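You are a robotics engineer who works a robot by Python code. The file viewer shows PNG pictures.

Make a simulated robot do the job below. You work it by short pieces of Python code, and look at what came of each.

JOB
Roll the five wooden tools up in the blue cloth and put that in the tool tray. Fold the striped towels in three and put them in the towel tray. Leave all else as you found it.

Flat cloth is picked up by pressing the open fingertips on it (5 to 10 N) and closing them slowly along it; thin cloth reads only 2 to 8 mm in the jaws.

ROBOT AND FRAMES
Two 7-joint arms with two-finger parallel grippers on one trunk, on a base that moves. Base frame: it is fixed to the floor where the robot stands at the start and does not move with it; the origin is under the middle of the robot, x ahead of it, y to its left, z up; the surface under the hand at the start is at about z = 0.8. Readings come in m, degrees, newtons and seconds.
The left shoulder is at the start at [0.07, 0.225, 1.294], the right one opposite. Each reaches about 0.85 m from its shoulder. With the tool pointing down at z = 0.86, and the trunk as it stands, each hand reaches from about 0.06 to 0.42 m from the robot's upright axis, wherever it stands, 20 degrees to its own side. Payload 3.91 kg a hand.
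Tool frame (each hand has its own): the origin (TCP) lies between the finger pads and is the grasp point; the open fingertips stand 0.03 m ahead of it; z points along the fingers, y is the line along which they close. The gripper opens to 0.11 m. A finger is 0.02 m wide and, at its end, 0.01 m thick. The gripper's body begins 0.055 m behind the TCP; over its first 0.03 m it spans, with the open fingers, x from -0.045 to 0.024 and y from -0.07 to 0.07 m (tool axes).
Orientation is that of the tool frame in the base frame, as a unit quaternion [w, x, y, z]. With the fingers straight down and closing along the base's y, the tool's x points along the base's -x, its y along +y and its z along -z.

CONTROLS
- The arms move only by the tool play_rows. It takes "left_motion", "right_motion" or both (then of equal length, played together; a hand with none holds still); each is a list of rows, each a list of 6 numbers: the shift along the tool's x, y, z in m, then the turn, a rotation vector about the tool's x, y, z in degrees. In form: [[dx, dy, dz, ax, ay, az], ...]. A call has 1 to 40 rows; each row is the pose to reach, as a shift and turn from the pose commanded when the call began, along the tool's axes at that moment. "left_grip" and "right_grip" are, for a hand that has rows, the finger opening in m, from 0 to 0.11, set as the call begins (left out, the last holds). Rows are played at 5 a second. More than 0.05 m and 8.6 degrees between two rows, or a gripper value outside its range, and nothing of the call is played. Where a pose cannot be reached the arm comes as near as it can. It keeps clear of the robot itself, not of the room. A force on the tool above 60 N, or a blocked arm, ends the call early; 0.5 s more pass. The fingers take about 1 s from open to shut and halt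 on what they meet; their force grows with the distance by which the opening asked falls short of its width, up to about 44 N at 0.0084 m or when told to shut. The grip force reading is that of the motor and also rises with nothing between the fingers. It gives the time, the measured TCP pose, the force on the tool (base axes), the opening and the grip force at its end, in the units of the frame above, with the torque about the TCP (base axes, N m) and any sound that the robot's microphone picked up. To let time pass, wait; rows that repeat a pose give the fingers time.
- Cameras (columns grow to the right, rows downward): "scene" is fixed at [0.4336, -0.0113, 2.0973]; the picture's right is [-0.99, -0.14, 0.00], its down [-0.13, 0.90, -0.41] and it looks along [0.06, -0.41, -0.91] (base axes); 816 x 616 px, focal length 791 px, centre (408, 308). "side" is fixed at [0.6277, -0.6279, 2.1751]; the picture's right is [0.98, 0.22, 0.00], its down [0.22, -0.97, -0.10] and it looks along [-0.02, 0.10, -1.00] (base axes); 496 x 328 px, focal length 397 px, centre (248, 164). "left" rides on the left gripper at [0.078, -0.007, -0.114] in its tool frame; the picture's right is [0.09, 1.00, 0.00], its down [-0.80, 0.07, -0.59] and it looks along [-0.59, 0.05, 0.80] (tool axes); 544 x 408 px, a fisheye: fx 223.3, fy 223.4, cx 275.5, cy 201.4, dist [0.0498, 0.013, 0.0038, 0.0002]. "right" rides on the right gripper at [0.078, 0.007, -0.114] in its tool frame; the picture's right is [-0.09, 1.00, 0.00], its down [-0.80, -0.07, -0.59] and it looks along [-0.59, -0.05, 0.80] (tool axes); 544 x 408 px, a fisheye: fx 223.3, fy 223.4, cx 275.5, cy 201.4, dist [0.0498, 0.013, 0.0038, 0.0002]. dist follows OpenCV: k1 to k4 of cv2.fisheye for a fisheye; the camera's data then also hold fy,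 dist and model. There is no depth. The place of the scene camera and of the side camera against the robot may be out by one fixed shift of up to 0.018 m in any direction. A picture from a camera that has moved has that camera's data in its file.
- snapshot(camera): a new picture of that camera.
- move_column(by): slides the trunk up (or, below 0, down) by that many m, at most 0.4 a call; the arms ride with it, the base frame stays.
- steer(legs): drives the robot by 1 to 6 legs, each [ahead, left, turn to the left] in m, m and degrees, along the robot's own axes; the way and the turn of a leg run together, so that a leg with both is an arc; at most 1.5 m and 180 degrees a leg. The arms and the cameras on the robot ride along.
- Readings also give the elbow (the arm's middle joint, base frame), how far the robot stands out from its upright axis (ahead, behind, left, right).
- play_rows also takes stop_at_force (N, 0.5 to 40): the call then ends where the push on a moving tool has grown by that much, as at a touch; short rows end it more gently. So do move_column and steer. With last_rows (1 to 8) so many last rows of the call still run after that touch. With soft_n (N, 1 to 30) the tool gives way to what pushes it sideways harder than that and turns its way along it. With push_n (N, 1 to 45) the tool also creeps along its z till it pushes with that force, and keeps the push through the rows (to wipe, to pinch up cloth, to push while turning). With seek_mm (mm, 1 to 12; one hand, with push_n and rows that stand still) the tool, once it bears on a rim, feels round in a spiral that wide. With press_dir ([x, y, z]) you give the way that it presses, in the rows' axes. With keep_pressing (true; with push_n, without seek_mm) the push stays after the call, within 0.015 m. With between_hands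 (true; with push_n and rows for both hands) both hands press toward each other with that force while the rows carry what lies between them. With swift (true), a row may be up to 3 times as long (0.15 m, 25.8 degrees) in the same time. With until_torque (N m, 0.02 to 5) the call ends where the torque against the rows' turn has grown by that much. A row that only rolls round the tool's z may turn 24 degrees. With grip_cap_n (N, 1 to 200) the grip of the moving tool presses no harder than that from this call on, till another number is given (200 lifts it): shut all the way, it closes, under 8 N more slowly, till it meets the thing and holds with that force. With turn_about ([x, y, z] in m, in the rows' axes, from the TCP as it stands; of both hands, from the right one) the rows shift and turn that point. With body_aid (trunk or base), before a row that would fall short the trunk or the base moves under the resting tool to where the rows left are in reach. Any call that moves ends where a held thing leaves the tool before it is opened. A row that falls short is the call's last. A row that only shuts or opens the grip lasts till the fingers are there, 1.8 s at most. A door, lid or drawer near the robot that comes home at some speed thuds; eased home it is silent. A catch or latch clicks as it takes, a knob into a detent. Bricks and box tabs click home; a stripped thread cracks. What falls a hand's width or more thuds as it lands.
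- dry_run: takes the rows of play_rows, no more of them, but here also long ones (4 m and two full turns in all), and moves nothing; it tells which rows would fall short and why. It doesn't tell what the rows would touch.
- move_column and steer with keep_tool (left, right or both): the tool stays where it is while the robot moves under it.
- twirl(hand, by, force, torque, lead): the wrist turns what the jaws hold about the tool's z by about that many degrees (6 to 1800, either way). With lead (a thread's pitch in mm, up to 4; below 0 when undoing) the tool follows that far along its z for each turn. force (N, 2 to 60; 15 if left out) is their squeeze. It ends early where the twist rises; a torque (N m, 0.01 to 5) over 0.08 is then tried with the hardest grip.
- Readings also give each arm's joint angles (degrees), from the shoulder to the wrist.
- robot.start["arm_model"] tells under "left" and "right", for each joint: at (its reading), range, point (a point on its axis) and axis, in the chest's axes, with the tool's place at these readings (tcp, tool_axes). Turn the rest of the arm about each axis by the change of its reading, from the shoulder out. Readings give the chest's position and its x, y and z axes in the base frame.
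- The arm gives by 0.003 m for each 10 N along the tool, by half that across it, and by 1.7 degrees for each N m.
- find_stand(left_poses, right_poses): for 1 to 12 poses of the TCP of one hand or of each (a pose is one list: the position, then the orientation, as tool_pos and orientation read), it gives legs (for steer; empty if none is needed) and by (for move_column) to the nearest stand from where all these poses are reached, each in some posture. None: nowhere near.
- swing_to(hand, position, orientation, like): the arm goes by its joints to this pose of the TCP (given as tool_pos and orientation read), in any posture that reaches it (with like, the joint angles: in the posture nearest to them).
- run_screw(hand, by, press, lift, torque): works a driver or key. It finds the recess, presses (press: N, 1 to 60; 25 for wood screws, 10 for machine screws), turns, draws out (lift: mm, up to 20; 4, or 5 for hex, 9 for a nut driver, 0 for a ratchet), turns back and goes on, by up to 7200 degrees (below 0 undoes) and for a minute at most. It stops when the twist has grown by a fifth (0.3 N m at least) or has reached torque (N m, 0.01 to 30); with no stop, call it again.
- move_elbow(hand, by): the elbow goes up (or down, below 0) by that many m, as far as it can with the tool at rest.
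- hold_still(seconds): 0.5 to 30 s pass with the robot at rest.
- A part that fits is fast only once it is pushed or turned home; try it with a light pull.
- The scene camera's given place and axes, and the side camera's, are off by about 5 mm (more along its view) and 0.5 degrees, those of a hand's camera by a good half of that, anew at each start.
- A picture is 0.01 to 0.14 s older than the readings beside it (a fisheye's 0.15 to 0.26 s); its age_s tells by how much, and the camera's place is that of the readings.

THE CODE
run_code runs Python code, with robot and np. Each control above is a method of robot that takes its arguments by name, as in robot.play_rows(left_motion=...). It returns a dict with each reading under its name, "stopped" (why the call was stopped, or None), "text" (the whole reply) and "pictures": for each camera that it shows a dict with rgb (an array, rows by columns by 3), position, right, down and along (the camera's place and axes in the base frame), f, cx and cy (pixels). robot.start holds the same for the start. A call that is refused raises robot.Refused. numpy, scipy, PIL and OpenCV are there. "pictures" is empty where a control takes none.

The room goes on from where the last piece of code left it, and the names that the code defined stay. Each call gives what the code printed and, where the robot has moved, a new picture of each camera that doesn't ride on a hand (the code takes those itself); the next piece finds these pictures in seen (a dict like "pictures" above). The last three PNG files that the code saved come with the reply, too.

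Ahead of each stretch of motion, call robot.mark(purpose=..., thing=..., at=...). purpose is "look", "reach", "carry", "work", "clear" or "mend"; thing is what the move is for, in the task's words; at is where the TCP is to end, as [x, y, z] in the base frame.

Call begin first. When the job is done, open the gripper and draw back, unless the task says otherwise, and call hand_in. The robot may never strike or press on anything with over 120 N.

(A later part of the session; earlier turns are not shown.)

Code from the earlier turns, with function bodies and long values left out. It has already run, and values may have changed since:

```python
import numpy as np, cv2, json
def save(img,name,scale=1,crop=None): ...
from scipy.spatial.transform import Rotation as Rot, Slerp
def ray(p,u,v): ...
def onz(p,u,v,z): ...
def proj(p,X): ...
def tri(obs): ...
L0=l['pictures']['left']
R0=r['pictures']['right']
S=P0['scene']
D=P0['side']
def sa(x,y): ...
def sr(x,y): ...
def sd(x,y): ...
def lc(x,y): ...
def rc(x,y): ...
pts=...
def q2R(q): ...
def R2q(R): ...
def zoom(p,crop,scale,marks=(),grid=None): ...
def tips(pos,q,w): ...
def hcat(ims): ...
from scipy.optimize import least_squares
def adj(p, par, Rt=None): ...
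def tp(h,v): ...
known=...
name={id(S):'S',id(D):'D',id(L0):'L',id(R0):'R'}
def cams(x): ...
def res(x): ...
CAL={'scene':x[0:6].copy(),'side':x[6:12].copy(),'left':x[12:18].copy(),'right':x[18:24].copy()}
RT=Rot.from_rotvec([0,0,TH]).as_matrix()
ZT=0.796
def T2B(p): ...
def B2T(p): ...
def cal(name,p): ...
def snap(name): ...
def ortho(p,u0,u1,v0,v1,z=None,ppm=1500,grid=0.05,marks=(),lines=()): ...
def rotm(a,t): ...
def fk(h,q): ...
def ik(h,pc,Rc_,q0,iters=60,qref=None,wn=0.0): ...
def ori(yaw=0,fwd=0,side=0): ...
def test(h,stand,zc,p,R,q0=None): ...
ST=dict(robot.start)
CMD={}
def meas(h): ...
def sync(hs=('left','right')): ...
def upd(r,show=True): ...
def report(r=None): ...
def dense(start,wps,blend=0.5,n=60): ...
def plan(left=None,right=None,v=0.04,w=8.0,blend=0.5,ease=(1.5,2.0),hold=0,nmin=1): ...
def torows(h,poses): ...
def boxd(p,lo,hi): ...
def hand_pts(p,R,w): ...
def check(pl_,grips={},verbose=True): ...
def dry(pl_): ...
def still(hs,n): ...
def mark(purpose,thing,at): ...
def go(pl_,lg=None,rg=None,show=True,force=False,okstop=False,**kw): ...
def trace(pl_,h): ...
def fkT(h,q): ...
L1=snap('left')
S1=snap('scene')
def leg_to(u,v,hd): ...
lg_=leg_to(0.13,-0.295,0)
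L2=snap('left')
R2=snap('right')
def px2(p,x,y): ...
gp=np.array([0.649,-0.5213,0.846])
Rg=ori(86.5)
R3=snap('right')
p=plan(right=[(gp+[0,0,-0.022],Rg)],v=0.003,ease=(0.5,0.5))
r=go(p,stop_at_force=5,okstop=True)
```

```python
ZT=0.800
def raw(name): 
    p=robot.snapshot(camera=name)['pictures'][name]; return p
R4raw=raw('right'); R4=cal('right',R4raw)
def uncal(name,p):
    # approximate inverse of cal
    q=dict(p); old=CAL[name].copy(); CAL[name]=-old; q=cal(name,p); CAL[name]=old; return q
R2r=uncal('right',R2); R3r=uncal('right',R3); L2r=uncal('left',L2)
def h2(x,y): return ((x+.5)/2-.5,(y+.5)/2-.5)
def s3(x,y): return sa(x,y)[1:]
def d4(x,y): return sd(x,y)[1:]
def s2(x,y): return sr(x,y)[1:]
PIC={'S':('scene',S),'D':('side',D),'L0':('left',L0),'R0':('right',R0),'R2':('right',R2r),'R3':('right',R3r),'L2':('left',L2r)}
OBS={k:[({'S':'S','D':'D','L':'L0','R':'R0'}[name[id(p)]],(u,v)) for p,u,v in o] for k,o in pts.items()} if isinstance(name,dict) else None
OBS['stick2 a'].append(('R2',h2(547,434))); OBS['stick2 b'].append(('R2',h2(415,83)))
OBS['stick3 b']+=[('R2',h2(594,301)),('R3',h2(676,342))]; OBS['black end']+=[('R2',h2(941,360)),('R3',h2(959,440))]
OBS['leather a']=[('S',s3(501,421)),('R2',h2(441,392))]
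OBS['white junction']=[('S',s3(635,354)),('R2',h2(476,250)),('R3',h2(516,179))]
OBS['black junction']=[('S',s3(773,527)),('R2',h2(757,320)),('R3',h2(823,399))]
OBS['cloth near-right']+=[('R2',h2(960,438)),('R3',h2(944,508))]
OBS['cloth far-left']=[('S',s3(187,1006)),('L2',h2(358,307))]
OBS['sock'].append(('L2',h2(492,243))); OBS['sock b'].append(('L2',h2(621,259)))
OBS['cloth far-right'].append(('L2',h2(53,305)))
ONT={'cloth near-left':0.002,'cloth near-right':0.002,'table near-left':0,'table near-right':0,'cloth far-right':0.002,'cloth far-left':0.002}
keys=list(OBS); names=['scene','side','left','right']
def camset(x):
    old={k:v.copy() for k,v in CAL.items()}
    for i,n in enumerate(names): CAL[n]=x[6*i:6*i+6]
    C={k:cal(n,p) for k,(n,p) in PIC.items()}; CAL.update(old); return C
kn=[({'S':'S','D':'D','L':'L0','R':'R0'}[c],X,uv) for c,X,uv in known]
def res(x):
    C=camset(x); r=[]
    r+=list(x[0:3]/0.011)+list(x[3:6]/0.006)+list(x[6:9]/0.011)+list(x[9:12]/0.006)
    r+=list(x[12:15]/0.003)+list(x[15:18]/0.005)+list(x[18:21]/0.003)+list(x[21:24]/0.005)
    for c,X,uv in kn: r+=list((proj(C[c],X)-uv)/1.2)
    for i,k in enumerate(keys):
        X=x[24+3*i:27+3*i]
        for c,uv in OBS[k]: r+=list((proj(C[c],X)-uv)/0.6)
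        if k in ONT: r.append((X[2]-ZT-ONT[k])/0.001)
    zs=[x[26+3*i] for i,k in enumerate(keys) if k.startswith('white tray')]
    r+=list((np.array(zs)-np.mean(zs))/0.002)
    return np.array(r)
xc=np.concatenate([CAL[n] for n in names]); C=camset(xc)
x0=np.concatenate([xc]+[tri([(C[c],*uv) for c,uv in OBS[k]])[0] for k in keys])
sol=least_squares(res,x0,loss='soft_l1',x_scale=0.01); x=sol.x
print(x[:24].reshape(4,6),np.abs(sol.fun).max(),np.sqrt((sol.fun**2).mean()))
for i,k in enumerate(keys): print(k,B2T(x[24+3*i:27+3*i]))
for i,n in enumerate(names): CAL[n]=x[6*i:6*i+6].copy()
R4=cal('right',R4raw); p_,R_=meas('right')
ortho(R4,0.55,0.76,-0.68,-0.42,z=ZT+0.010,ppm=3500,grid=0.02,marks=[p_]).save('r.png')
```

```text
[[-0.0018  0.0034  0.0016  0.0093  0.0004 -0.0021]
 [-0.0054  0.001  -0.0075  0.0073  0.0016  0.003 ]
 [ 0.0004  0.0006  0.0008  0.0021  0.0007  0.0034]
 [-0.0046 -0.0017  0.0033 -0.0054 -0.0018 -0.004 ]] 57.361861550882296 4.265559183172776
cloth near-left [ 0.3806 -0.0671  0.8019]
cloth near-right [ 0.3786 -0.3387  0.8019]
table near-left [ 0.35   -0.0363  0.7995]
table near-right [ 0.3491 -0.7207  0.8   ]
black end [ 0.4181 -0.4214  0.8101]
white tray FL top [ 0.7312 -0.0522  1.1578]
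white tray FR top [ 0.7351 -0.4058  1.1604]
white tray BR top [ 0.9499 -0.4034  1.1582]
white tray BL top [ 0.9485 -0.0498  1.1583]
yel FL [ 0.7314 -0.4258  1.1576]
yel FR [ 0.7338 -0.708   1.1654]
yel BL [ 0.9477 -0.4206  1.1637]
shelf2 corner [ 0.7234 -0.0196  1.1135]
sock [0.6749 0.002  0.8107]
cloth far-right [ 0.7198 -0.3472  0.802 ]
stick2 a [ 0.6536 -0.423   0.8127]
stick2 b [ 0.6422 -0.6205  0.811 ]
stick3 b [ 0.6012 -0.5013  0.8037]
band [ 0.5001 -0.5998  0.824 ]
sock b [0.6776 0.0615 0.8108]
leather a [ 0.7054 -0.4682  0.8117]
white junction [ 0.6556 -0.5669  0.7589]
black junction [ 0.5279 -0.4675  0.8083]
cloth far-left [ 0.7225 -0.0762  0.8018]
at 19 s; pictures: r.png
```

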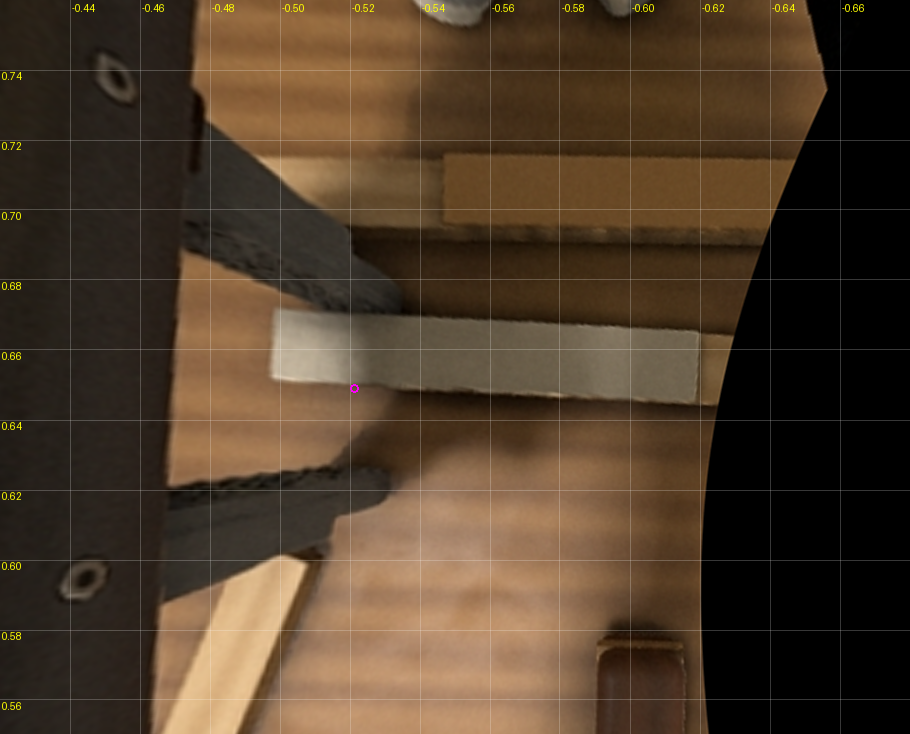

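```python
OBS['white junction']=OBS['white junction'][:2]
xc=np.concatenate([CAL[n] for n in names]); C=camset(xc)
x0=np.concatenate([xc]+[tri([(C[c],*uv) for c,uv in OBS[k]])[0] for k in keys])
sol=least_squares(res,x0,loss='soft_l1',x_scale=0.01); x=sol.x
print(x[:24].reshape(4,6),np.abs(sol.fun).max(),np.sqrt((sol.fun**2).mean()))
for i,k in enumerate(keys): print(k,B2T(x[24+3*i:27+3*i]))
for i,n in enumerate(names): CAL[n]=x[6*i:6*i+6].copy()
S3=snap('scene'); D3=snap('side'); R4=snap('right')
hcat([ortho(S3,0.33,0.85,-0.76,-0.32,z=ZT+0.01,ppm=1600),ortho(D3,0.33,0.85,-0.76,-0.32,z=ZT+0.01,ppm=1600)]).save('a.png')
ortho(R4,0.55,0.76,-0.68,-0.42,z=ZT+0.010,ppm=3500,grid=0.02,marks=[p_]).save('r.png')
```

```text
[[-0.0026  0.0048  0.0009  0.0081 -0.0003 -0.002 ]
 [-0.0057  0.0011 -0.0076  0.0073  0.0013  0.0031]
 [ 0.0004  0.0006  0.0009  0.0023  0.0006  0.0032]
 [-0.0045 -0.0017  0.0036 -0.0057 -0.0033 -0.0042]] 9.951739339841009 1.0527918666662455
cloth near-left [ 0.3807 -0.0671  0.8019]
cloth near-right [ 0.3787 -0.3387  0.802 ]
table near-left [ 0.3501 -0.0363  0.7995]
table near-right [ 0.3493 -0.7204  0.8   ]
black end [ 0.4183 -0.4214  0.8103]
white tray FL top [ 0.7311 -0.052   1.1574]
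white tray FR top [ 0.735  -0.4057  1.1601]
white tray BR top [ 0.95   -0.4034  1.158 ]
white tray BL top [ 0.9484 -0.0495  1.158 ]
yel FL [ 0.7313 -0.4257  1.1574]
yel FR [ 0.7337 -0.7078  1.1657]
yel BL [ 0.9477 -0.4204  1.1637]
shelf2 corner [ 0.7233 -0.0194  1.113 ]
sock [0.6749 0.002  0.8108]
cloth far-right [ 0.7199 -0.3472  0.802 ]
stick2 a [ 0.6537 -0.423   0.8128]
stick2 b [ 0.642  -0.6202  0.8115]
stick3 b [ 0.6013 -0.5013  0.804 ]
band [ 0.5002 -0.5996  0.8242]
sock b [0.6776 0.0615 0.8108]
leather a [ 0.7054 -0.4682  0.8118]
white junction [ 0.647  -0.5407  0.8137]
black junction [ 0.528  -0.4675  0.8084]
cloth far-left [ 0.7226 -0.0762  0.8018]
at 19 s; pictures: a.png, r.png
```

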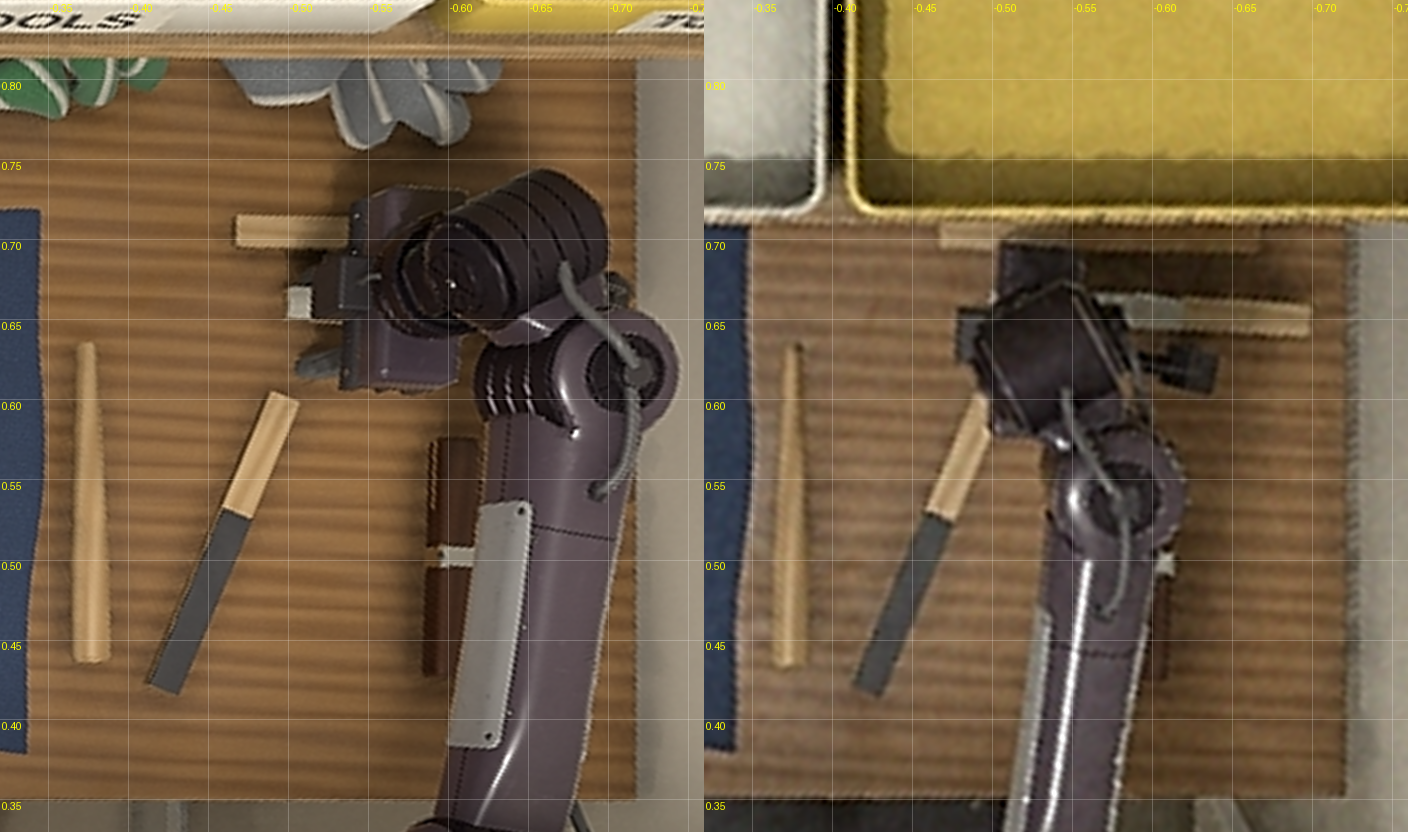

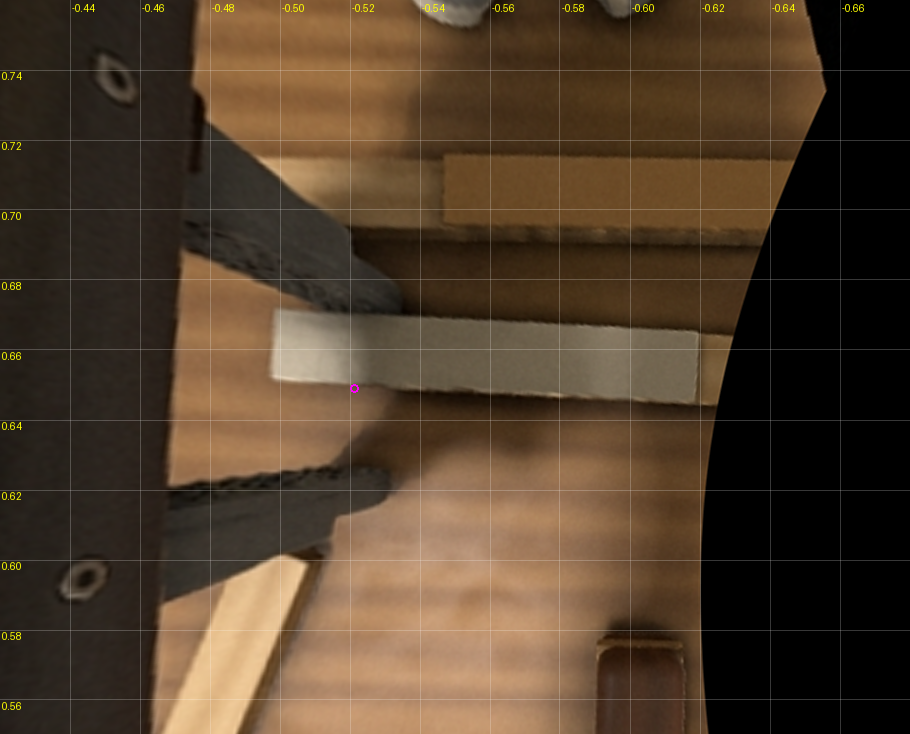

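```python
import time
for k in OBS: OBS[k]=[o for o in OBS[k] if o[0]!='R3']
xc=np.concatenate([CAL[n] for n in names]); C=camset(xc)
x0=np.concatenate([xc]+[tri([(C[c],*uv) for c,uv in OBS[k]])[0] for k in keys])
sol=least_squares(res,x0,loss='soft_l1',x_scale=0.01); x=sol.x
print(x[:24].reshape(4,6),np.abs(sol.fun).max(),np.sqrt((sol.fun**2).mean()))
for i,n in enumerate(names): CAL[n]=x[6*i:6*i+6].copy()
for i,k in enumerate(keys):
    if k in('black end','stick3 b','band','leather a','stick2 a'): print(k,B2T(x[24+3*i:27+3*i]))
def snap(name,wait=0.35):
    if name in('left','right'): time.sleep(wait)
    return cal(name,robot.snapshot(camera=name)['pictures'][name])
Rg=ori(87)
p=plan(right=[([0.656,-0.528,0.837],Rg),([0.657,-0.58,0.837],Rg),([0.656,-0.597,0.832],Rg)],v=0.025); check(p)
mark('reach','wooden tool (white stick)',[0.656,-0.597,0.832])
go(p)
R5=snap('right'); p_,R_=meas('right')
ortho(R5,0.58,0.76,-0.72,-0.50,z=ZT+0.010,ppm=3500,grid=0.02,marks=[p_]).save('r.png')
```

```text
[[-0.0025  0.0039  0.001   0.0086  0.0002 -0.0009]
 [-0.0057  0.0024 -0.0084  0.0068  0.0013  0.0042]
 [ 0.0004  0.0005  0.0007  0.0023  0.0014  0.0029]
 [-0.0044 -0.0012  0.0042 -0.0033 -0.0049 -0.0047]] 2.4008099736131783 0.5925144763313612
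black end [ 0.4182 -0.4213  0.812 ]
stick2 a [ 0.6536 -0.4228  0.8128]
stick3 b [ 0.6026 -0.4981  0.8104]
band [ 0.5004 -0.5994  0.8246]
leather a [ 0.7053 -0.468   0.8119]
 check right 5 rows {'shelf': 0.042, 'wall': 0.034, 'back': 0.229, 'body_z': 0.087, 'tip_z': 0.002, 'err': 0.0} q_end [ 19.   3.  18.  75. -39. -95. -66.]
l p [0.6757 0.0294 0.8993] z [ 0.21 -0.   -0.98] y [ 0.  1. -0.] F [-0.2  3.2  0.1] w 0.11 gf 0.1 q [ 15   0  14  92   1 -94 -15] elb [ 0.29 -0.06  1.01]
r p [ 0.6559 -0.5977  0.8317] z [ 0. -0. -1.] y [-1.    0.05 -0.  ] F [-1.5  0.2  0.5] w 0.0449 gf 0.1 q [ 18   3  18  76 -39 -95 -66] elb [ 0.31 -0.54  1.02]
t 20.8 chest [ 0.132 -0.292  1.294]
   right joints allow a turn about the tool's z of : [70.0, -150.0]
   stops so far : 1
at 21 s; pictures: scene, side, r.png
```

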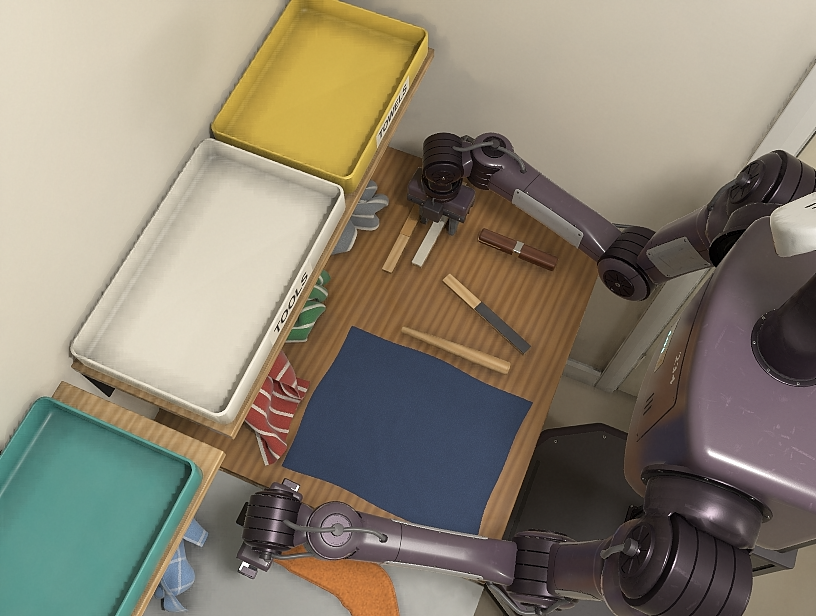

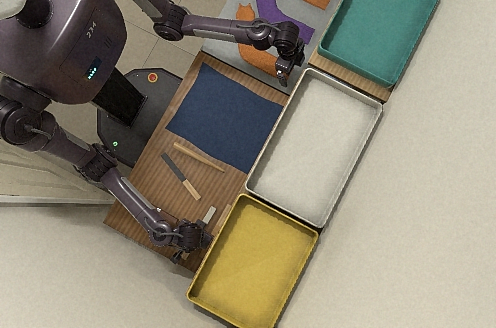

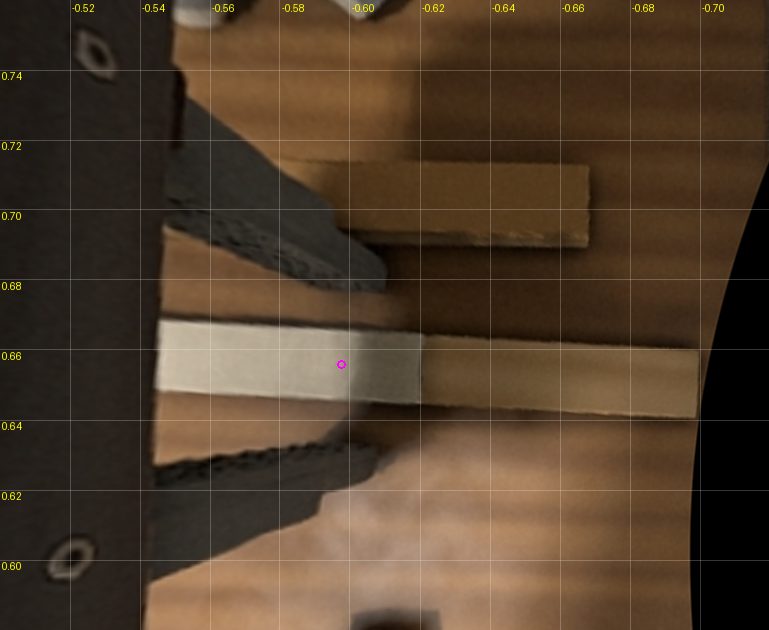

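```python
go(still(['right'],1),rg=0.0)
YB=88.7; Rp=ori(YB); US=0.552; VB=-0.211
pp=np.array([US,VB,0.8317+0.004]); p0=CMD['right'][0]
p=plan(right=[(p0+[-0.008,0.005,0.04],CMD['right'][1]),(pp+[0,-0.02,0.04],Rp),(pp+[0,0,0.012],Rp),(pp,Rp)],v=0.045,ease=(2,3.5)); check(p)
mark('carry','wooden tool (white stick)',pp)
go(p)
R5=snap('right'); save(R5['rgb'],'r.png',2)
```

```text
l p [0.6758 0.0295 0.8993] z [ 0.21 -0.   -0.98] y [ 0.  1. -0.] F [-0.4  3.2  0. ] w 0.11 gf 0.0 q [ 15   0  14  91   1 -94 -15] elb [ 0.29 -0.06  1.01]
r p [ 0.6566 -0.5972  0.8319] z [-0. -0. -1.] y [-1.    0.05  0.  ] F [-1.2  0.2  0.9] w 0.0191 gf 44.6 q [ 18   3  18  76 -39 -95 -65] elb [ 0.31 -0.54  1.02]
t 22.0 chest [ 0.132 -0.292  1.294]
   left_mean force : [0.46, 3.26, 0.02]
   right_mean force : [-1.27, 0.55, 0.78]
   right joints allow a turn about the tool's z of : [70.0, -150.0]
   stops so far : 1
 check right 13 rows {'shelf': 0.038, 'wall': 0.035, 'back': 0.233, 'body_z': 0.091, 'tip_z': 0.006, 'err': 0.0} q_end [ 14. -12. -33.  77. -29. -95. -25.]
Traceback (most recent call last):
  File "code24", line 7, in <module>
    go(p)
    ~~^^^
  File "code13", line 5, in go
    if 'every row is in reach' not in t: raise RuntimeError(t)
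                                         ^^^^^^^^^^^^^^^^^^^^^
RuntimeError: right hand would fall short: row 11, 12, 13 (row 11: the arm would meet the robot's body; short by 0.02 m and 0.0 degrees; another posture of the arm reaches the last pose; with body_aid the robot looks for a place from which the rows are in reach)
at 22 s; pictures: scene, side
```

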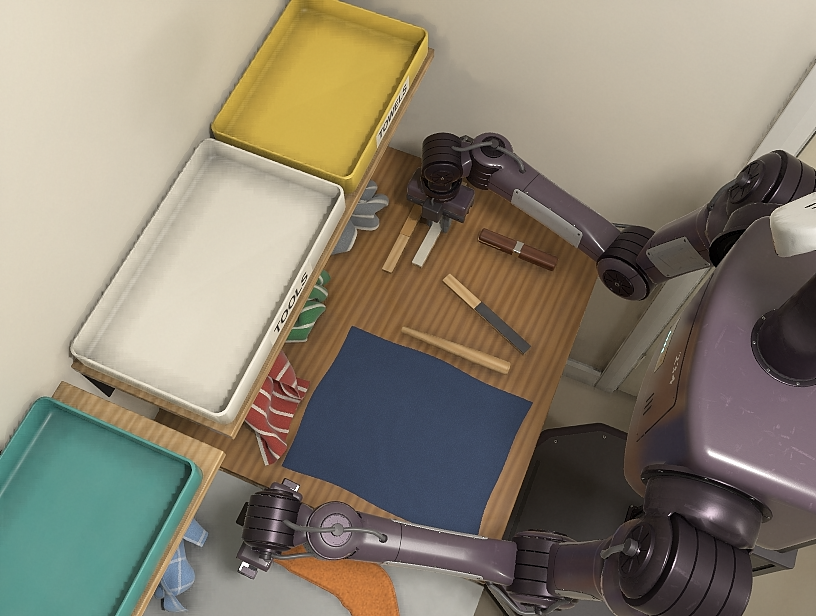

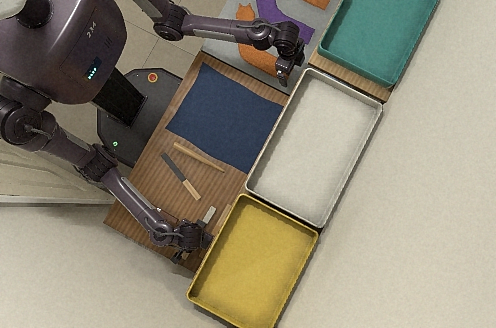

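```python
import re
def qtrace(pl_,h):
    c=B2T(ST['chest position']); Ax=RT.T@np.array(ST['chest axes']).T
    q=np.radians(ST[h+'_joint angles']); out=[]
    for p,R in pl_[h]:
        q,e,a=ik(h,Ax.T@(p-c),Ax.T@R,q,iters=25); out.append(np.degrees(q))
    return np.array(out)
def firstfail(t):
    m=re.search(r'fall short: row (\d+)',t); return int(m.group(1))-1 if m else None
for h in('left','right'):
  q0=np.array(ST[h+'_joint angles'])
  for j7 in(-110,-80,-60,-45,-30,-15,0,15,30,45,60,80,110):
    qa=q0.copy(); qa[5]=-75; qb=qa.copy(); qb[6]=j7; qc=qb.copy(); qc[5]=-125
    poses=[fkT(h,q0+(qa-q0)*s) for s in(0.5,1)]+[fkT(h,qa+(qb-qa)*s) for s in np.linspace(0,1,9)[1:]]+[fkT(h,qb+(qc-qb)*s) for s in np.linspace(0,1,26)[1:]]
    t=dry({h:poses}); i=firstfail(t); Q=qtrace({h:poses},h)
    print(h,j7,None if i is None else Q[i].round(0), t[t.find('(row'):][:60])
```

```text
left -110 None h
left -80 None h
left -60 None h
left -45 None h
left -30 [  15.   -1.   17.   91.   -6. -115.  -26.] (row 30: the arm would meet the robot's body; short by 0.006
left -15 [  15.    0.   14.   91.    1. -103.  -15.] (row 24: the arm would meet the robot's body; short by 0.006
left 0 [  14.    2.   11.   91.    9. -101.   -6.] (row 23: the arm would meet the robot's body; short by 0.007
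left 15 [  14.    5.    7.   91.   18. -112.    4.] (row 28: the arm would meet the robot's body; short by 0.006
left 30 [  14.   -0.   15.   92.   -1. -115.   31.] (row 31: joint 6 at its end (1 is at the shoulder); short by
left 45 [  14.   -0.   15.   92.   -1. -115.   46.] (row 31: joint 6 at its end (1 is at the shoulder); short by
left 60 [  14.   -0.   15.   92.   -1. -115.   61.] (row 31: joint 6 at its end (1 is at the shoulder); short by
left 80 [  14.   -0.   15.   92.   -1. -115.   81.] (row 31: joint 6 at its end (1 is at the shoulder); short by
left 110 [  14.   -0.   15.   92.   -1. -115.  111.] (row 31: joint 6 at its end (1 is at the shoulder); short by
right -110 [  15.   11.    1.   80.   -0. -115. -137.] (row 32: joint 6 at its end (1 is at the shoulder); short by
right -80 [  15.   11.    1.   80.   -0. -115. -107.] (row 32: joint 6 at its end (1 is at the shoulder); short by
right -60 [  15.   11.    1.   80.   -0. -115.  -87.] (row 32: joint 6 at its end (1 is at the shoulder); short by
right -45 [  15.   11.    1.   80.   -0. -115.  -72.] (row 32: joint 6 at its end (1 is at the shoulder); short by
right -30 [  15.   11.    1.   80.   -0. -115.  -57.] (row 32: joint 6 at its end (1 is at the shoulder); short by
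right -15 [  15.   11.    1.   80.   -0. -115.  -42.] (row 32: joint 6 at its end (1 is at the shoulder); short by
right 0 [  15.    9.    4.   79.   -4. -111.  -25.] (row 29: the arm would meet the robot's body; short by 0.004
right 15 [  15.    6.    6.   79.    5. -100.  -18.] (row 23: the arm would meet the robot's body; short by 0.006
right 30 [ 16.   3.   7.  79.  13. -95. -11.] (row 20: the arm would meet the robot's body; short by 0.003
right 45 [  16.   10.   -3.   78.   22. -106.    1.] (row 26: the arm would meet the robot's body; short by 0.006
right 60 [  15.   11.    1.   80.   -0. -115.   33.] (row 32: joint 6 at its end (1 is at the shoulder); short by
right 80 [  15.   11.    1.   80.   -0. -115.   53.] (row 32: joint 6 at its end (1 is at the shoulder); short by
right 110 [  15.   11.    1.   80.   -0. -115.   83.] (row 32: joint 6 at its end (1 is at the shoulder); short by
at 22 s; pictures: scene, side
```

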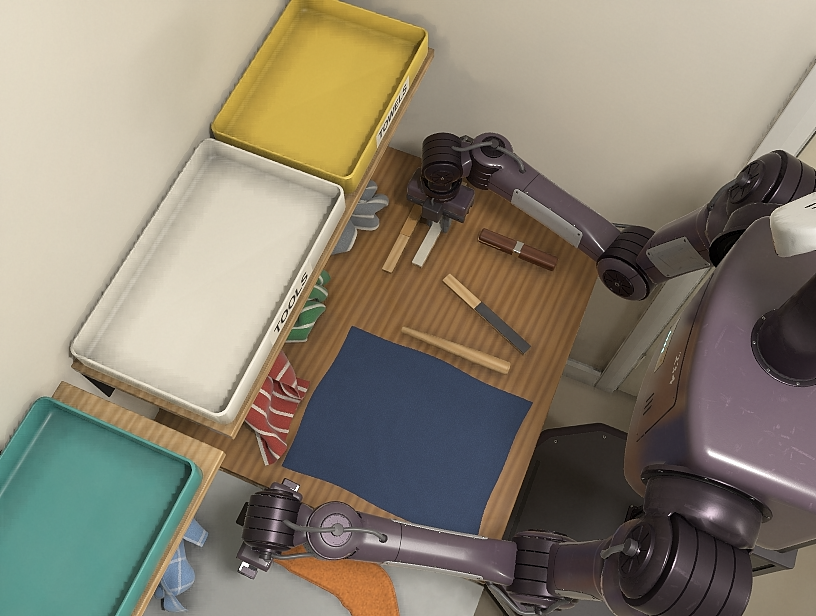

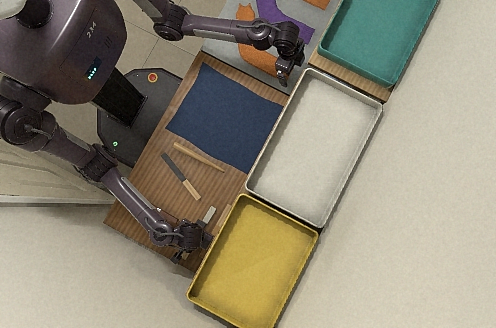

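```python
def shifted(pl_,d): return {h:[(p_+np.array(d),R_) for p_,R_ in ps] for h,ps in pl_.items()}
for dz in(0.02,0.04,0.06,0.08):
    ps=shifted(p,[0,0,-dz]); print(dz,dry(ps)[:120],qtrace(ps,'right')[-3:].round(0).tolist())
# the rolling poses, both hands, for several trunk heights
def roll_pose(h,c,tilt,back=0.022):
    R=Rot.from_rotvec([0,0,np.radians(YB-90)]).as_matrix()@ori(90 if h=='right' else -90,tilt)
    return (np.array(c)-R[:,2]*back,R)
for dz in(0.0,0.03,0.05,0.07):
  for sep in (0.06,0.07):
    W={}
    for h,s in(('left',1),('right',-1)):
        c=np.array([0.58,VB+s*sep,0.83-dz])
        W[h]=[(c+[0,s*0.03,0.06],roll_pose(h,c,10)[1]),roll_pose(h,c,0),roll_pose(h,c,-25),roll_pose(h,c,20),roll_pose(h,c,60)]
    pp_=plan(**W,v=0.1,w=12,blend=0)
    t=dry(pp_); print(dz,sep,len(pp_['left']),t[:300]); 
    if sep==0.06: print('   ',qtrace(pp_,'left')[-1].round(0),qtrace(pp_,'right')[-1].round(0))
```

```text
0.02 right hand would fall short: row 11, 12, 13 (row 11: the arm would meet the robot's body; short by 0.029 m and 0.0 degre [[13.0, -12.0, -32.0, 79.0, -28.0, -96.0, -27.0], [14.0, -11.0, -34.0, 75.0, -27.0, -93.0, -26.0], [14.0, -11.0, -34.0, 74.0, -27.0, -92.0, -26.0]]
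0.04 right hand would fall short: row 11, 12, 13 (row 11: the arm would meet the robot's body; short by 0.03 m and 0.0 degree [[13.0, -11.0, -34.0, 76.0, -25.0, -93.0, -28.0], [15.0, -11.0, -35.0, 72.0, -24.0, -90.0, -28.0], [15.0, -10.0, -36.0, 70.0, -24.0, -88.0, -28.0]]
0.06 right hand would fall short: row 11, 12, 13 (row 11: the arm would meet the robot's body; short by 0.033 m and 0.0 degre [[14.0, -10.0, -35.0, 73.0, -22.0, -89.0, -30.0], [15.0, -10.0, -37.0, 68.0, -21.0, -86.0, -29.0], [16.0, -10.0, -37.0, 67.0, -21.0, -85.0, -29.0]]
0.08 right hand would fall short: row 11 (row 11: the arm would meet the robot's body; short by 0.023 m and 0.0 degrees; anot [[14.0, -9.0, -36.0, 69.0, -20.0, -86.0, -31.0], [16.0, -10.0, -38.0, 65.0, -19.0, -83.0, -31.0], [16.0, -10.0, -39.0, 63.0, -18.0, -81.0, -31.0]]
0.0 0.06 19 left hand would fall short: row 11 (row 11: joint 6 at its end (1 is at the shoulder); short by 0.003 m and 6.0 degrees; another posture of the arm reaches the last pose; with body_aid the robot looks for a place from which the rows are in reach)
right hand would fall short: row 10, 11, 12, 13 (row 
    [-17.  26. -41. 107.  38. -25. -75.] [  64.    8. -133.   94.   23.  -86.   21.]
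0.0 0.07 19 left hand would fall short: row 11 (row 11: joint 6 at its end (1 is at the shoulder); short by 0.002 m and 6.0 degrees; another posture of the arm reaches the last pose; with body_aid the robot looks for a place from which the rows are in reach)
right hand would fall short: row 10, 11, 12, 13 (row 
0.03 0.06 19 right hand would fall short: row 9, 10, 11, 12, 13 (row 9: the arm would meet the robot's body; short by 0.006 m and 1.0 degrees; another posture of the arm reaches the last pose; with body_aid the robot looks for a place from which the rows are in reach)
    [  8.  39. -75.  99.  53. -33. -53.] [  59.    6. -135.   86.   37.  -82.   10.]
0.03 0.07 19 right hand would fall short: row 10, 11, 12, 13 (row 10: the arm would meet the robot's body; short by 0.005 m and 12.0 degrees; another posture of the arm reaches the last pose; with body_aid the robot looks for a place from which the rows are in reach)
0.05 0.06 19 right hand would fall short: row 10, 11, 12, 13 (row 10: the arm would meet the robot's body; short by 0.005 m and 12.0 degrees; another posture of the arm reaches the last pose; with body_aid the robot looks for a place from which the rows are in reach)
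    [  5.  37. -73.  95.  51. -30. -52.] [  53.    6. -135.   80.   45.  -79.    2.]
0.05 0.07 19 right hand would fall short: row 10, 11, 12, 13 (row 10: the arm would meet the robot's body; short by 0.004 m and 11.0 degrees; another posture of the arm reaches the last pose; with body_aid the robot looks for a place from which the rows are in reach)
0.07 0.06 19 right hand would fall short: row 10 (row 10: the arm would meet the robot's body; short by 0.004 m and 11.0 degrees; another posture of the arm reaches the last pose; with body_aid the robot looks for a place from which the rows are in reach)
    [  3.  34. -70.  91.  49. -27. -52.] [  47.    6. -131.   74.   51.  -74.   -6.]
0.07 0.07 19 right hand would fall short: row 10 (row 10: the arm would meet the robot's body; short by 0.004 m and 10.0 degrees; another posture of the arm reaches the last pose; with body_aid the robot looks for a place from which the rows are in reach)
at 22 s; pictures: scene, side
```

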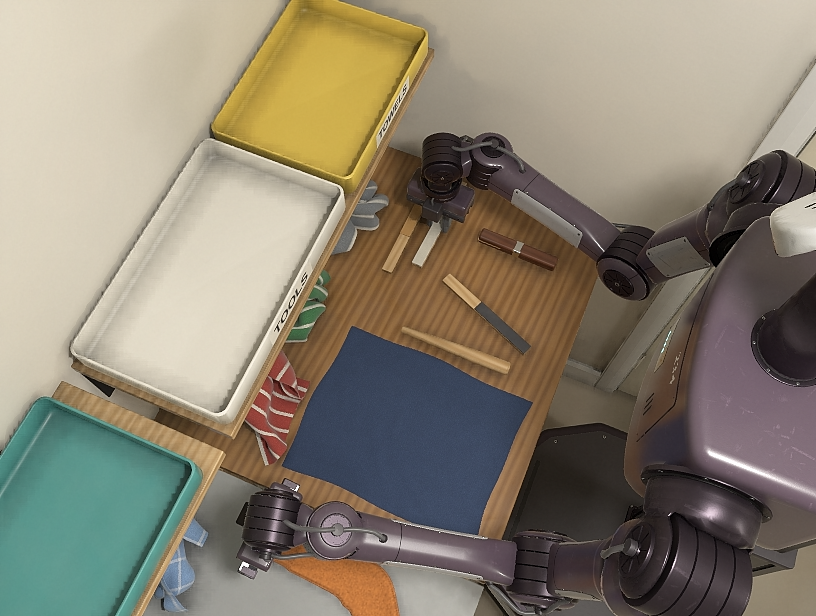

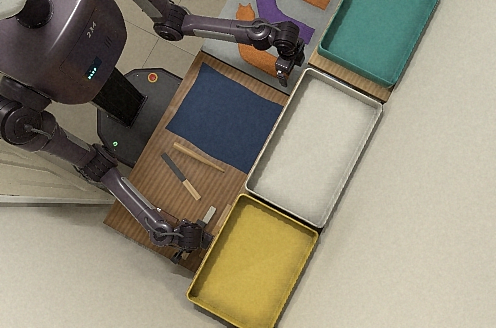

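```python
def elb(h,q): return fk(h,np.radians(q))[2][3]
h='right'; q0=np.array(ST[h+'_joint angles']); p0,R0_=CMD[h]
for u_ in(0.42,0.48,0.54,0.60,0.66):
  for z_,f_ in((0.84,15),(0.95,20)):
    R_=ori(130,f_)
    poses=plan(right=[([u_,-0.56,z_],R_)],v=0.05,w=12)['right']; n=len(poses)
    poses+=[(np.array([u_,v_,z_]),R_) for v_ in np.linspace(-0.56,-0.08,41-n)[1:]]
    t=dry({h:poses}); i=firstfail(t); Q=qtrace({h:poses},h)
    print(u_,z_,None if i is None else (poses[i][0].round(3),Q[i].round(0),elb(h,Q[i]).round(3)), t[t.find('(row'):][:50])
```

```text
0.42 0.84 (array([ 0.42 , -0.124,  0.84 ]), array([ 16.,  -4., -74.,  88.,  -7., -92., -48.]), array([ 0.154, -0.181, -0.284])) (row 37: the arm would meet the other arm; short b
0.42 0.95 (array([ 0.42, -0.56,  0.95]), array([ -35.,  -23.,   15.,  144.,    0.,  -87., -157.]), array([-0.078, -0.11 , -0.238])) (row 7: joint 4, 7 at its end (1 is at the shoulde
0.48 0.84 (array([ 0.48 , -0.122,  0.84 ]), array([ 19.,  -8., -65.,  80., -19., -89., -45.]), array([ 0.171, -0.164, -0.275])) (row 37: the arm would meet the robot's body; shor
0.48 0.95 (array([ 0.48 , -0.108,  0.95 ]), array([  20.,  -13.,  -62.,   91.,  -25., -104.,  -43.]), array([ 0.176, -0.139, -0.266])) (row 38: the arm would meet the robot's body; shor
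0.54 0.84 (array([ 0.54 , -0.151,  0.84 ]), array([ 22.,  -7., -57.,  77., -24., -86., -49.]), array([ 0.186, -0.169, -0.269])) (row 35: the arm would meet the robot's body; shor
0.54 0.95 (array([ 0.54 , -0.136,  0.95 ]), array([  22.,  -14.,  -49.,   87.,  -43., -101.,  -37.]), array([ 0.186, -0.136, -0.261])) (row 36: the arm would meet the robot's body; shor
0.6 0.84 (array([ 0.6  , -0.151,  0.84 ]), array([ 28., -11., -51.,  65., -23., -81., -55.]), array([ 0.214, -0.15 , -0.25 ])) (row 35: the arm would meet the robot's body; shor
0.6 0.95 (array([ 0.6  , -0.151,  0.95 ]), array([ 29., -15., -42.,  78., -50., -97., -37.]), array([ 0.218, -0.132, -0.242])) (row 35: the arm would meet the robot's body; shor
0.66 0.84 (array([ 0.66 , -0.165,  0.84 ]), array([ 35., -14., -46.,  53., -20., -76., -63.]), array([ 0.242, -0.136, -0.227])) (row 34: the arm would meet the robot's body; shor
0.66 0.95 (array([ 0.66 , -0.193,  0.95 ]), array([ 33., -11., -37.,  75., -42., -92., -50.]), array([ 0.237, -0.152, -0.236])) (row 32: the arm would meet the robot's body; shor
at 22 s; pictures: scene, side
```

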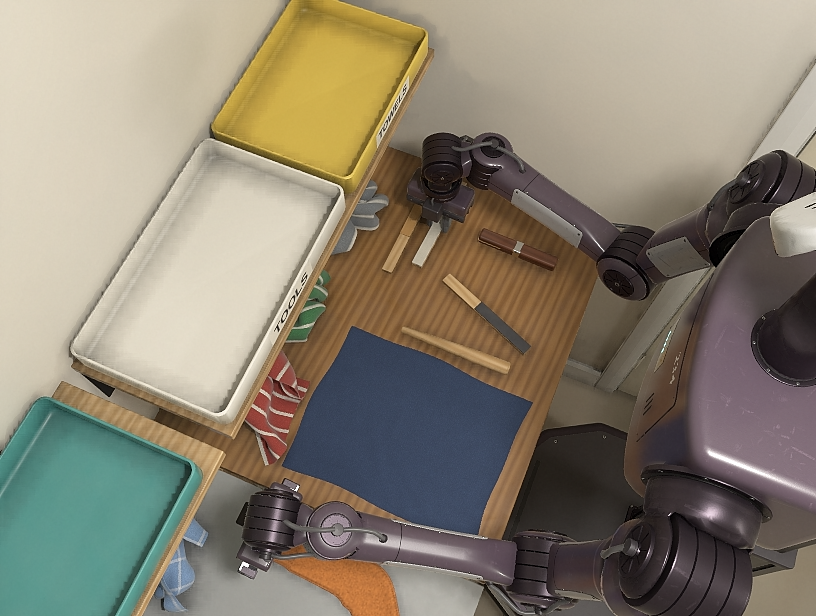

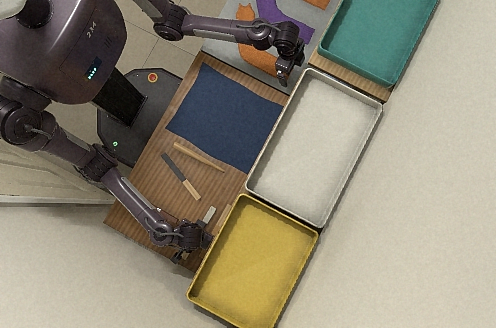

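```python
def seq(start,wps,step=0.03,ang=8):
    d=dense(start,wps,0,n=200); out=[]; last=d[0]
    for r in d[1:]:
        if np.linalg.norm(r[:3]-last[:3])>step or np.degrees(2*np.linalg.norm(r[3:]-last[3:]))>ang:
            out.append((r[:3],Rot.from_quat(r[3:]).as_matrix())); last=r
    out.append((d[-1][:3],Rot.from_quat(d[-1][3:]).as_matrix())); return out
def simulate(h,stand,zc,q0,start,legs,verbose=True):
    u0,v0,hd=stand; Rh=Rot.from_rotvec([0,0,np.radians(hd)]).as_matrix(); c=np.array([u0+0.004,v0,zc])
    q,e,a=ik(h,Rh.T@(start[0]-c),Rh.T@start[1],np.radians(q0),iters=80); cur=start; bad=0
    for nm,wps in legs:
        Q=[];E=0;wall=9
        for p_,R_ in seq(cur,wps):
            q,e,a=ik(h,Rh.T@(p_-c),Rh.T@R_,q,iters=25); Q.append(np.degrees(q)); E=max(E,e,a*0.003)
            wall=min(wall,(fk(h,q)[2]@Rh.T+c)[3:,1].min()-0.06+0.73)
        Q=np.array(Q); cur=(np.array(wps[-1][0],float),wps[-1][1])
        cam=((Q[:,6]>-28)&(Q[:,6]<8)&(Q[:,5]<-94)).any()
        fl=('J2 ' if Q[:,1].min()<-7 else '')+('CAM ' if cam else '')+('ERR%.3f '%E if E>0.002 else '')+('WALL ' if wall<0.03 else '')+('J6 ' if Q[:,5].min()<-112 else '')+('J5 ' if np.abs(Q[:,4]).max()>80 else '')
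        bad+=bool(fl)
        if verbose: print('   ',h[0],nm.ljust(9),Q[-1].round(0),'minJ2 %.0f'%Q[:,1].min(),fl)
    return bad
def legsR():
    up=np.array([0,0,0.05]); L=[]
    def pick(n,p_,R_): p_=np.array(p_); L.append((n,[(p_+up*0.6,R_),(p_,R_)]))
    def place(n,p_,R_): p_=np.array(p_); L.append((n,[(p_+up,R_),(p_,R_)]))
    place('place1',[US,VB,0.836],ori(YB)); pick('leather',[0.7045,-0.568,0.832],ori(89.3)); place('place2',[US,VB,0.846],ori(YB))
    pick('black',[0.5104,-0.46,0.832],ori(157.4)); place('place3',[US,VB,0.857],ori(YB))
    Rc=ori(-1,10); pick('clamp',[0.503,-0.60,0.835],Rc); Rz=Rot.from_rotvec([0,0,np.pi/2]).as_matrix(); place('place4',[0.588,VB,0.84],Rz@Rc)
    pick('mandrel',[0.52,-0.378,0.835],Rc); place('place5',[0.574,VB,0.862],Rz@Rc)
    return L
def legsRoll(h,ur=0.58):
    s=1 if h=='left' else -1; L=[]
    L.append(('flap',[([0.70,VB+s*0.09,0.87],ori(0,10)),([0.70,VB+s*0.09,0.83],ori(0,10))]))
    L.append(('fold',[([0.62,VB+s*0.09,0.93],ori(0,25)),([0.53,VB+s*0.09,0.85],ori(0,35))]))
    c=np.array([ur,VB+s*0.06,0.825])
    for k in range(3):
        t0=0 if k==0 else -15
        L.append(('grip%d'%k,[(c+[0,0,0.08],roll_pose(h,c,t0)[1]),roll_pose(h,c,t0)]))
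        L.append(('turn%d'%k,[roll_pose(h,c+[0,0,0.01],60)]))
    return L
for stand in([0.095,-0.21,0],[0.115,-0.25,6],[0.128,-0.293,12]):
    for zc in(1.294,1.36):
        print(stand,zc)
        simulate('right',stand,zc,ST['right_joint angles'],CMD['right'],legsR()+legsRoll('right'))
        simulate('left',stand,zc,ST['left_joint angles'],CMD['left'],legsRoll('left'))
```

```text
. -27.] minJ2 -8 J2 
    r turn0     [  38.   22. -114.   81.   58.  -56.  -26.] minJ2 5 
    r grip1     [ 29.  -9.  -4.  48. -51. -94. -28.] minJ2 -16 J2 CAM 
    r turn1     [  42.   22. -118.   81.   57.  -59.  -22.] minJ2 -6 
    r grip2     [ 31.  -9.  -4.  45. -57. -93. -23.] minJ2 -17 J2 CAM 
    r turn2     [  43.   21. -121.   81.   56.  -60.  -19.] minJ2 -5 
    l flap      [ 30.  -9. -13.  46.  11. -67.   6.] minJ2 -9 J2 
    l fold      [-10.  13. -39.  98.  31. -51.  12.] minJ2 -7 J2 
    l grip0     [ 17.  -3. -18.  70. -40. -86. -34.] minJ2 -7 
    l turn0     [  34.   24. -108.   81.   56.  -50.  -32.] minJ2 5 
    l grip1     [ 29. -10.  -6.  48. -48. -95. -32.] minJ2 -16 J2 
    l turn1     [  38.   23. -114.   81.   56.  -54.  -27.] minJ2 -6 
    l grip2     [ 31.  -9.  -6.  45. -56. -93. -25.] minJ2 -17 J2 CAM 
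    l turn2     [  41.   23. -118.   81.   55.  -56.  -23.] minJ2 -6 
[0.115, -0.25, 6] 1.294
    r place1    [  8.  -8. -21.  86. -32. -98. -28.] minJ2 -12 J2 
    r leather   [ 27.  11.  21.  61. -41. -90. -66.] minJ2 -7 J2 
    r place2    [  8.  -9. -20.  87. -35. -99. -27.] minJ2 -13 J2 CAM 
    r black     [  -4.  -16.   29.  105.  -70. -103. -113.] minJ2 -21 J2 
    r place3    [   8.  -10.  -18.   88.  -38. -102.  -25.] minJ2 -16 J2 CAM 
    r clamp     [ -9. -15.  41. 112. -18. -88. -19.] minJ2 -16 J2 CAM 
    r place4    [ 10. -13.  -9.  82. -38. -92. -35.] minJ2 -18 J2 CAM 
    r mandrel   [-16.   7. -12. 113.  -2. -87.  23.] minJ2 -12 J2 
    r place5    [  7. -15.  -9.  89. -36. -97. -36.] minJ2 -18 J2 CAM 
    r flap      [ 21.  -3. -16.  71.   5. -83.  17.] minJ2 -14 J2 CAM 
    r fold      [ 13.  37. -70. 113.  35. -72.  47.] minJ2 -0 
    r grip0     [   9.  -10.   -7.   87.  -48. -101.  -26.] minJ2 -16 J2 CAM 
    r turn0     [  70.   17. -140.  101.   26.  -86.   26.] minJ2 -1 
    r grip1     [  15.   -9.  -16.   78.    8. -109.  -73.] minJ2 -16 J2 CAM ERR0.007 J6 
    r turn1     [  39.   22. -114.   92.   83.  -65.  -51.] minJ2 -5 J5 
    r grip2     [  15.   -9.  -16.   78.    8. -109.  -73.] minJ2 -9 J2 ERR0.007 J6 
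    r turn2     [  40.   22. -115.   92.   84.  -65.  -50.] minJ2 -5 J5 
    l flap      [ 26.  -8. -18.  62.   9. -80.   5.] minJ2 -8 J2 
    l fold      [ -7.  23. -44. 112.  27. -62.  17.] minJ2 -5 
    l grip0     [  12.   -9.  -11.   83.  -44. -100.  -40.] minJ2 -15 J2 CAM 
    l turn0     [  44.   30. -116.   98.   59.  -55.  -36.] minJ2 -2 
    l grip1     [  20.  -10.  -18.   72.    2. -109.  -78.] minJ2 -20 J2 CAM ERR0.005 J6 
    l turn1     [  9.  28. -72. 100.  49. -36. -64.] minJ2 -7 J2 
    l grip2     [  20.  -11.  -16.   72.   -4. -109.  -74.] minJ2 -11 J2 ERR0.005 J6 
    l turn2     [ 14.  30. -79.  99.  52. -39. -60.] minJ2 -8 J2 
[0.115, -0.25, 6] 1.36
    r place1    [ 10.  -4. -28.  76. -22. -86. -33.] minJ2 -5 
    r leather   [ 28.  15.  11.  47. -35. -76. -67.] minJ2 -3 
    r place2    [ 10.  -4. -26.  77. -26. -88. -30.] minJ2 -6 
    r black     [ -6.   6.  11.  92. -73. -82. -89.] minJ2 -6 
    r place3    [ 10.  -5. -25.  79. -29. -89. -28.] minJ2 -7 
    r clamp     [-11. -12.  38. 101. -15. -77. -18.] minJ2 -13 J2 
    r place4    [ 12.  -8. -15.  72. -31. -80. -37.] minJ2 -12 J2 
    r mandrel   [-16.   5. -14. 102.  11. -76.  11.] minJ2 -7 
    r place5    [  8.  -9. -14.  79. -30. -85. -38.] minJ2 -11 J2 
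    r flap      [ 22.  -7. -14.  58.  13. -71.   8.] minJ2 -8 J2 
    r fold      [ -8.  18. -48. 100.  41. -54.  18.] minJ2 -4 
    r grip0     [ 10.  -2. -16.  77. -39. -87. -28.] minJ2 -7 
    r turn0     [  48.   16. -132.   81.   62.  -73.  -12.] minJ2 7 
    r grip1     [ 19. -11.  -2.  62. -39. -99. -36.] minJ2 -16 J2 
    r turn1     [  48.   16. -132.   81.   62.  -73.  -12.] minJ2 -7 
    r grip2     [ 19. -11.  -2.  62. -39. -99. -36.] minJ2 -16 J2 
    r turn2     [  48.   16. -132.   81.   62.  -73.  -13.] minJ2 -7 
    l flap      [ 29. -10. -15.  47.   9. -68.   3.] minJ2 -10 J2 
    l fold      [-14.  11. -34. 100.  24. -49.   7.] minJ2 -8 J2 
    l grip0     [ 16.  -2. -19.  71. -43. -86. -35.] minJ2 -8 J2 
    l turn0     [  28.   27. -101.   84.   53.  -42.  -38.] minJ2 5 
    l grip1     [ 29. -10.  -7.  48. -55. -95. -30.] minJ2 -18 J2 CAM 
    l turn1     [  34.   26. -108.   84.   54.  -45.  -33.] minJ2 -6 
    l grip2     [ 33.  -9.  -9.  41. -67. -92. -18.] minJ2 -20 J2 CAM J6 
    l turn2     [  37.   26. -113.   84.   54.  -48.  -30.] minJ2 -5 
[0.128, -0.293, 12] 1.294
    r place1    [  7.  -7. -22.  87. -32. -98. -22.] minJ2 -11 J2 CAM 
    r leather   [ 19.   7.  28.  73. -43. -94. -64.] minJ2 -7 CAM 
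    r place2    [   7.   -9.  -20.   88.  -35. -100.  -21.] minJ2 -13 J2 CAM 
    r black     [ -10.  -18.   28.  111.  -69. -101. -108.] minJ2 -23 J2 
    r place3    [   7.  -10.  -19.   90.  -37. -102.  -20.] minJ2 -17 J2 CAM 
    r clamp     [-16. -21.  42. 119. -17. -85. -17.] minJ2 -22 J2 CAM 
    r place4    [  8. -12. -10.  85. -36. -92. -30.] minJ2 -20 J2 CAM 
    r mandrel   [-19.  11. -17. 116.   1. -87.  32.] minJ2 -11 J2 
    r place5    [  5. -14. -10.  91. -34. -96. -32.] minJ2 -16 J2 CAM 
    r flap      [ 17.  -1. -17.  77.   6. -85.  22.] minJ2 -12 J2 CAM 
    r fold      [ 27.  39. -87. 114.  33. -80.  66.] minJ2 2 WALL 
    r grip0     [   6.   -9.   -8.   91.  -44. -101.  -24.] minJ2 -15 J2 CAM WALL 
    r turn0     [  66.   19. -131.  102.    6.  -92.   41.] minJ2 -0 CAM 
    r grip1     [  12.   -9.  -15.   82.    8. -110.  -68.] minJ2 -14 J2 CAM ERR0.007 J6 
    r turn1     [  65.   10. -145.   95.   66.  -94.   -5.] minJ2 -5 CAM 
    r grip2     [  12.   -9.  -15.   82.    8. -110.  -67.] minJ2 -9 J2 ERR0.007 J6 
    r turn2     [  65.   11. -145.   96.   65.  -94.   -5.] minJ2 -5 CAM 
    l flap      [ 27.  -9. -18.  61.   7. -79.   1.] minJ2 -9 J2 
    l fold      [-13.  16. -33. 113.  17. -60.   8.] minJ2 -7 
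    l grip0     [  13.  -10.  -11.   82.  -47. -100.  -44.] minJ2 -16 J2 
    l turn0     [ 30.  36. -97. 101.  49. -43. -46.] minJ2 -3 
    l grip1     [  21.  -10.  -22.   71.    6. -109.  -85.] minJ2 -20 J2 CAM ERR0.006 J6 
    l turn1     [ -8.  22. -49. 103.  32. -27. -76.] minJ2 -7 
    l grip2     [  21.  -10.  -22.   71.    6. -109.  -85.] minJ2 -10 J2 ERR0.006 J6 
    l turn2     [ -8.  22. -49. 103.  32. -27. -76.] minJ2 -7 
[0.128, -0.293, 12] 1.36
    r place1    [  8.  -3. -28.  77. -20. -86. -28.] minJ2 -5 
    r leather   [ 18.  13.  19.  61. -38. -81. -62.] minJ2 -2 
    r place2    [  8.  -4. -27.  79. -24. -88. -26.] minJ2 -6 
    r black     [-13.   5.  11.  99. -71. -82. -85.] minJ2 -6 
    r place3    [  8.  -4. -26.  81. -26. -90. -24.] minJ2 -6 
    r clamp     [-18. -17.  40. 108. -14. -75. -16.] minJ2 -18 J2 
    r place4    [  9.  -7. -15.  75. -27. -80. -34.] minJ2 -16 J2 
    r mandrel   [-19.   8. -19. 105.  17. -76.  16.] minJ2 -6 
    r place5    [  5.  -8. -15.  82. -26. -84. -35.] minJ2 -10 J2 
    r flap      [ 18.  -5. -14.  64.  16. -73.  11.] minJ2 -8 J2 
    r fold      [ -2.  22. -60.  99.  52. -59.  26.] minJ2 -2 
    r grip0     [  7.  -1. -16.  81. -36. -88. -24.] minJ2 -6 CAM 
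    r turn0     [  55.   12. -139.   84.   46.  -86.   11.] minJ2 7 
    r grip1     [ 14. -11.  -3.  69. -28. -99. -41.] minJ2 -14 J2 
    r turn1     [  52.   12. -138.   82.   56.  -85.    1.] minJ2 -7 
    r grip2     [ 13. -11.  -5.  70. -22. -99. -46.] minJ2 -13 J2 
    r turn2     [  50.   12. -137.   80.   64.  -83.   -8.] minJ2 -6 
    l flap      [ 30. -11. -16.  45.   8. -67.  -0.] minJ2 -11 J2 
    l fold      [-17.   7. -27. 101.  15. -48.   1.] minJ2 -9 J2 
    l grip0     [ 16.  -2. -20.  71. -45. -86. -38.] minJ2 -8 J2 
    l turn0     [ 21.  30. -89.  87.  45. -32. -45.] minJ2 5 
    l grip1     [ 31. -10.  -9.  45. -59. -94. -30.] minJ2 -18 J2 CAM J6 
    l turn1     [ 27.  30. -97.  86.  47. -36. -40.] minJ2 -6 
    l grip2     [ 34.  -9. -11.  40. -67. -91. -21.] minJ2 -20 J2 CAM J6 J5 
    l turn2     [  29.   30. -100.   86.   48.  -37.  -38.] minJ2 -5
at 22 s; pictures: none, as the robot has not moved
```

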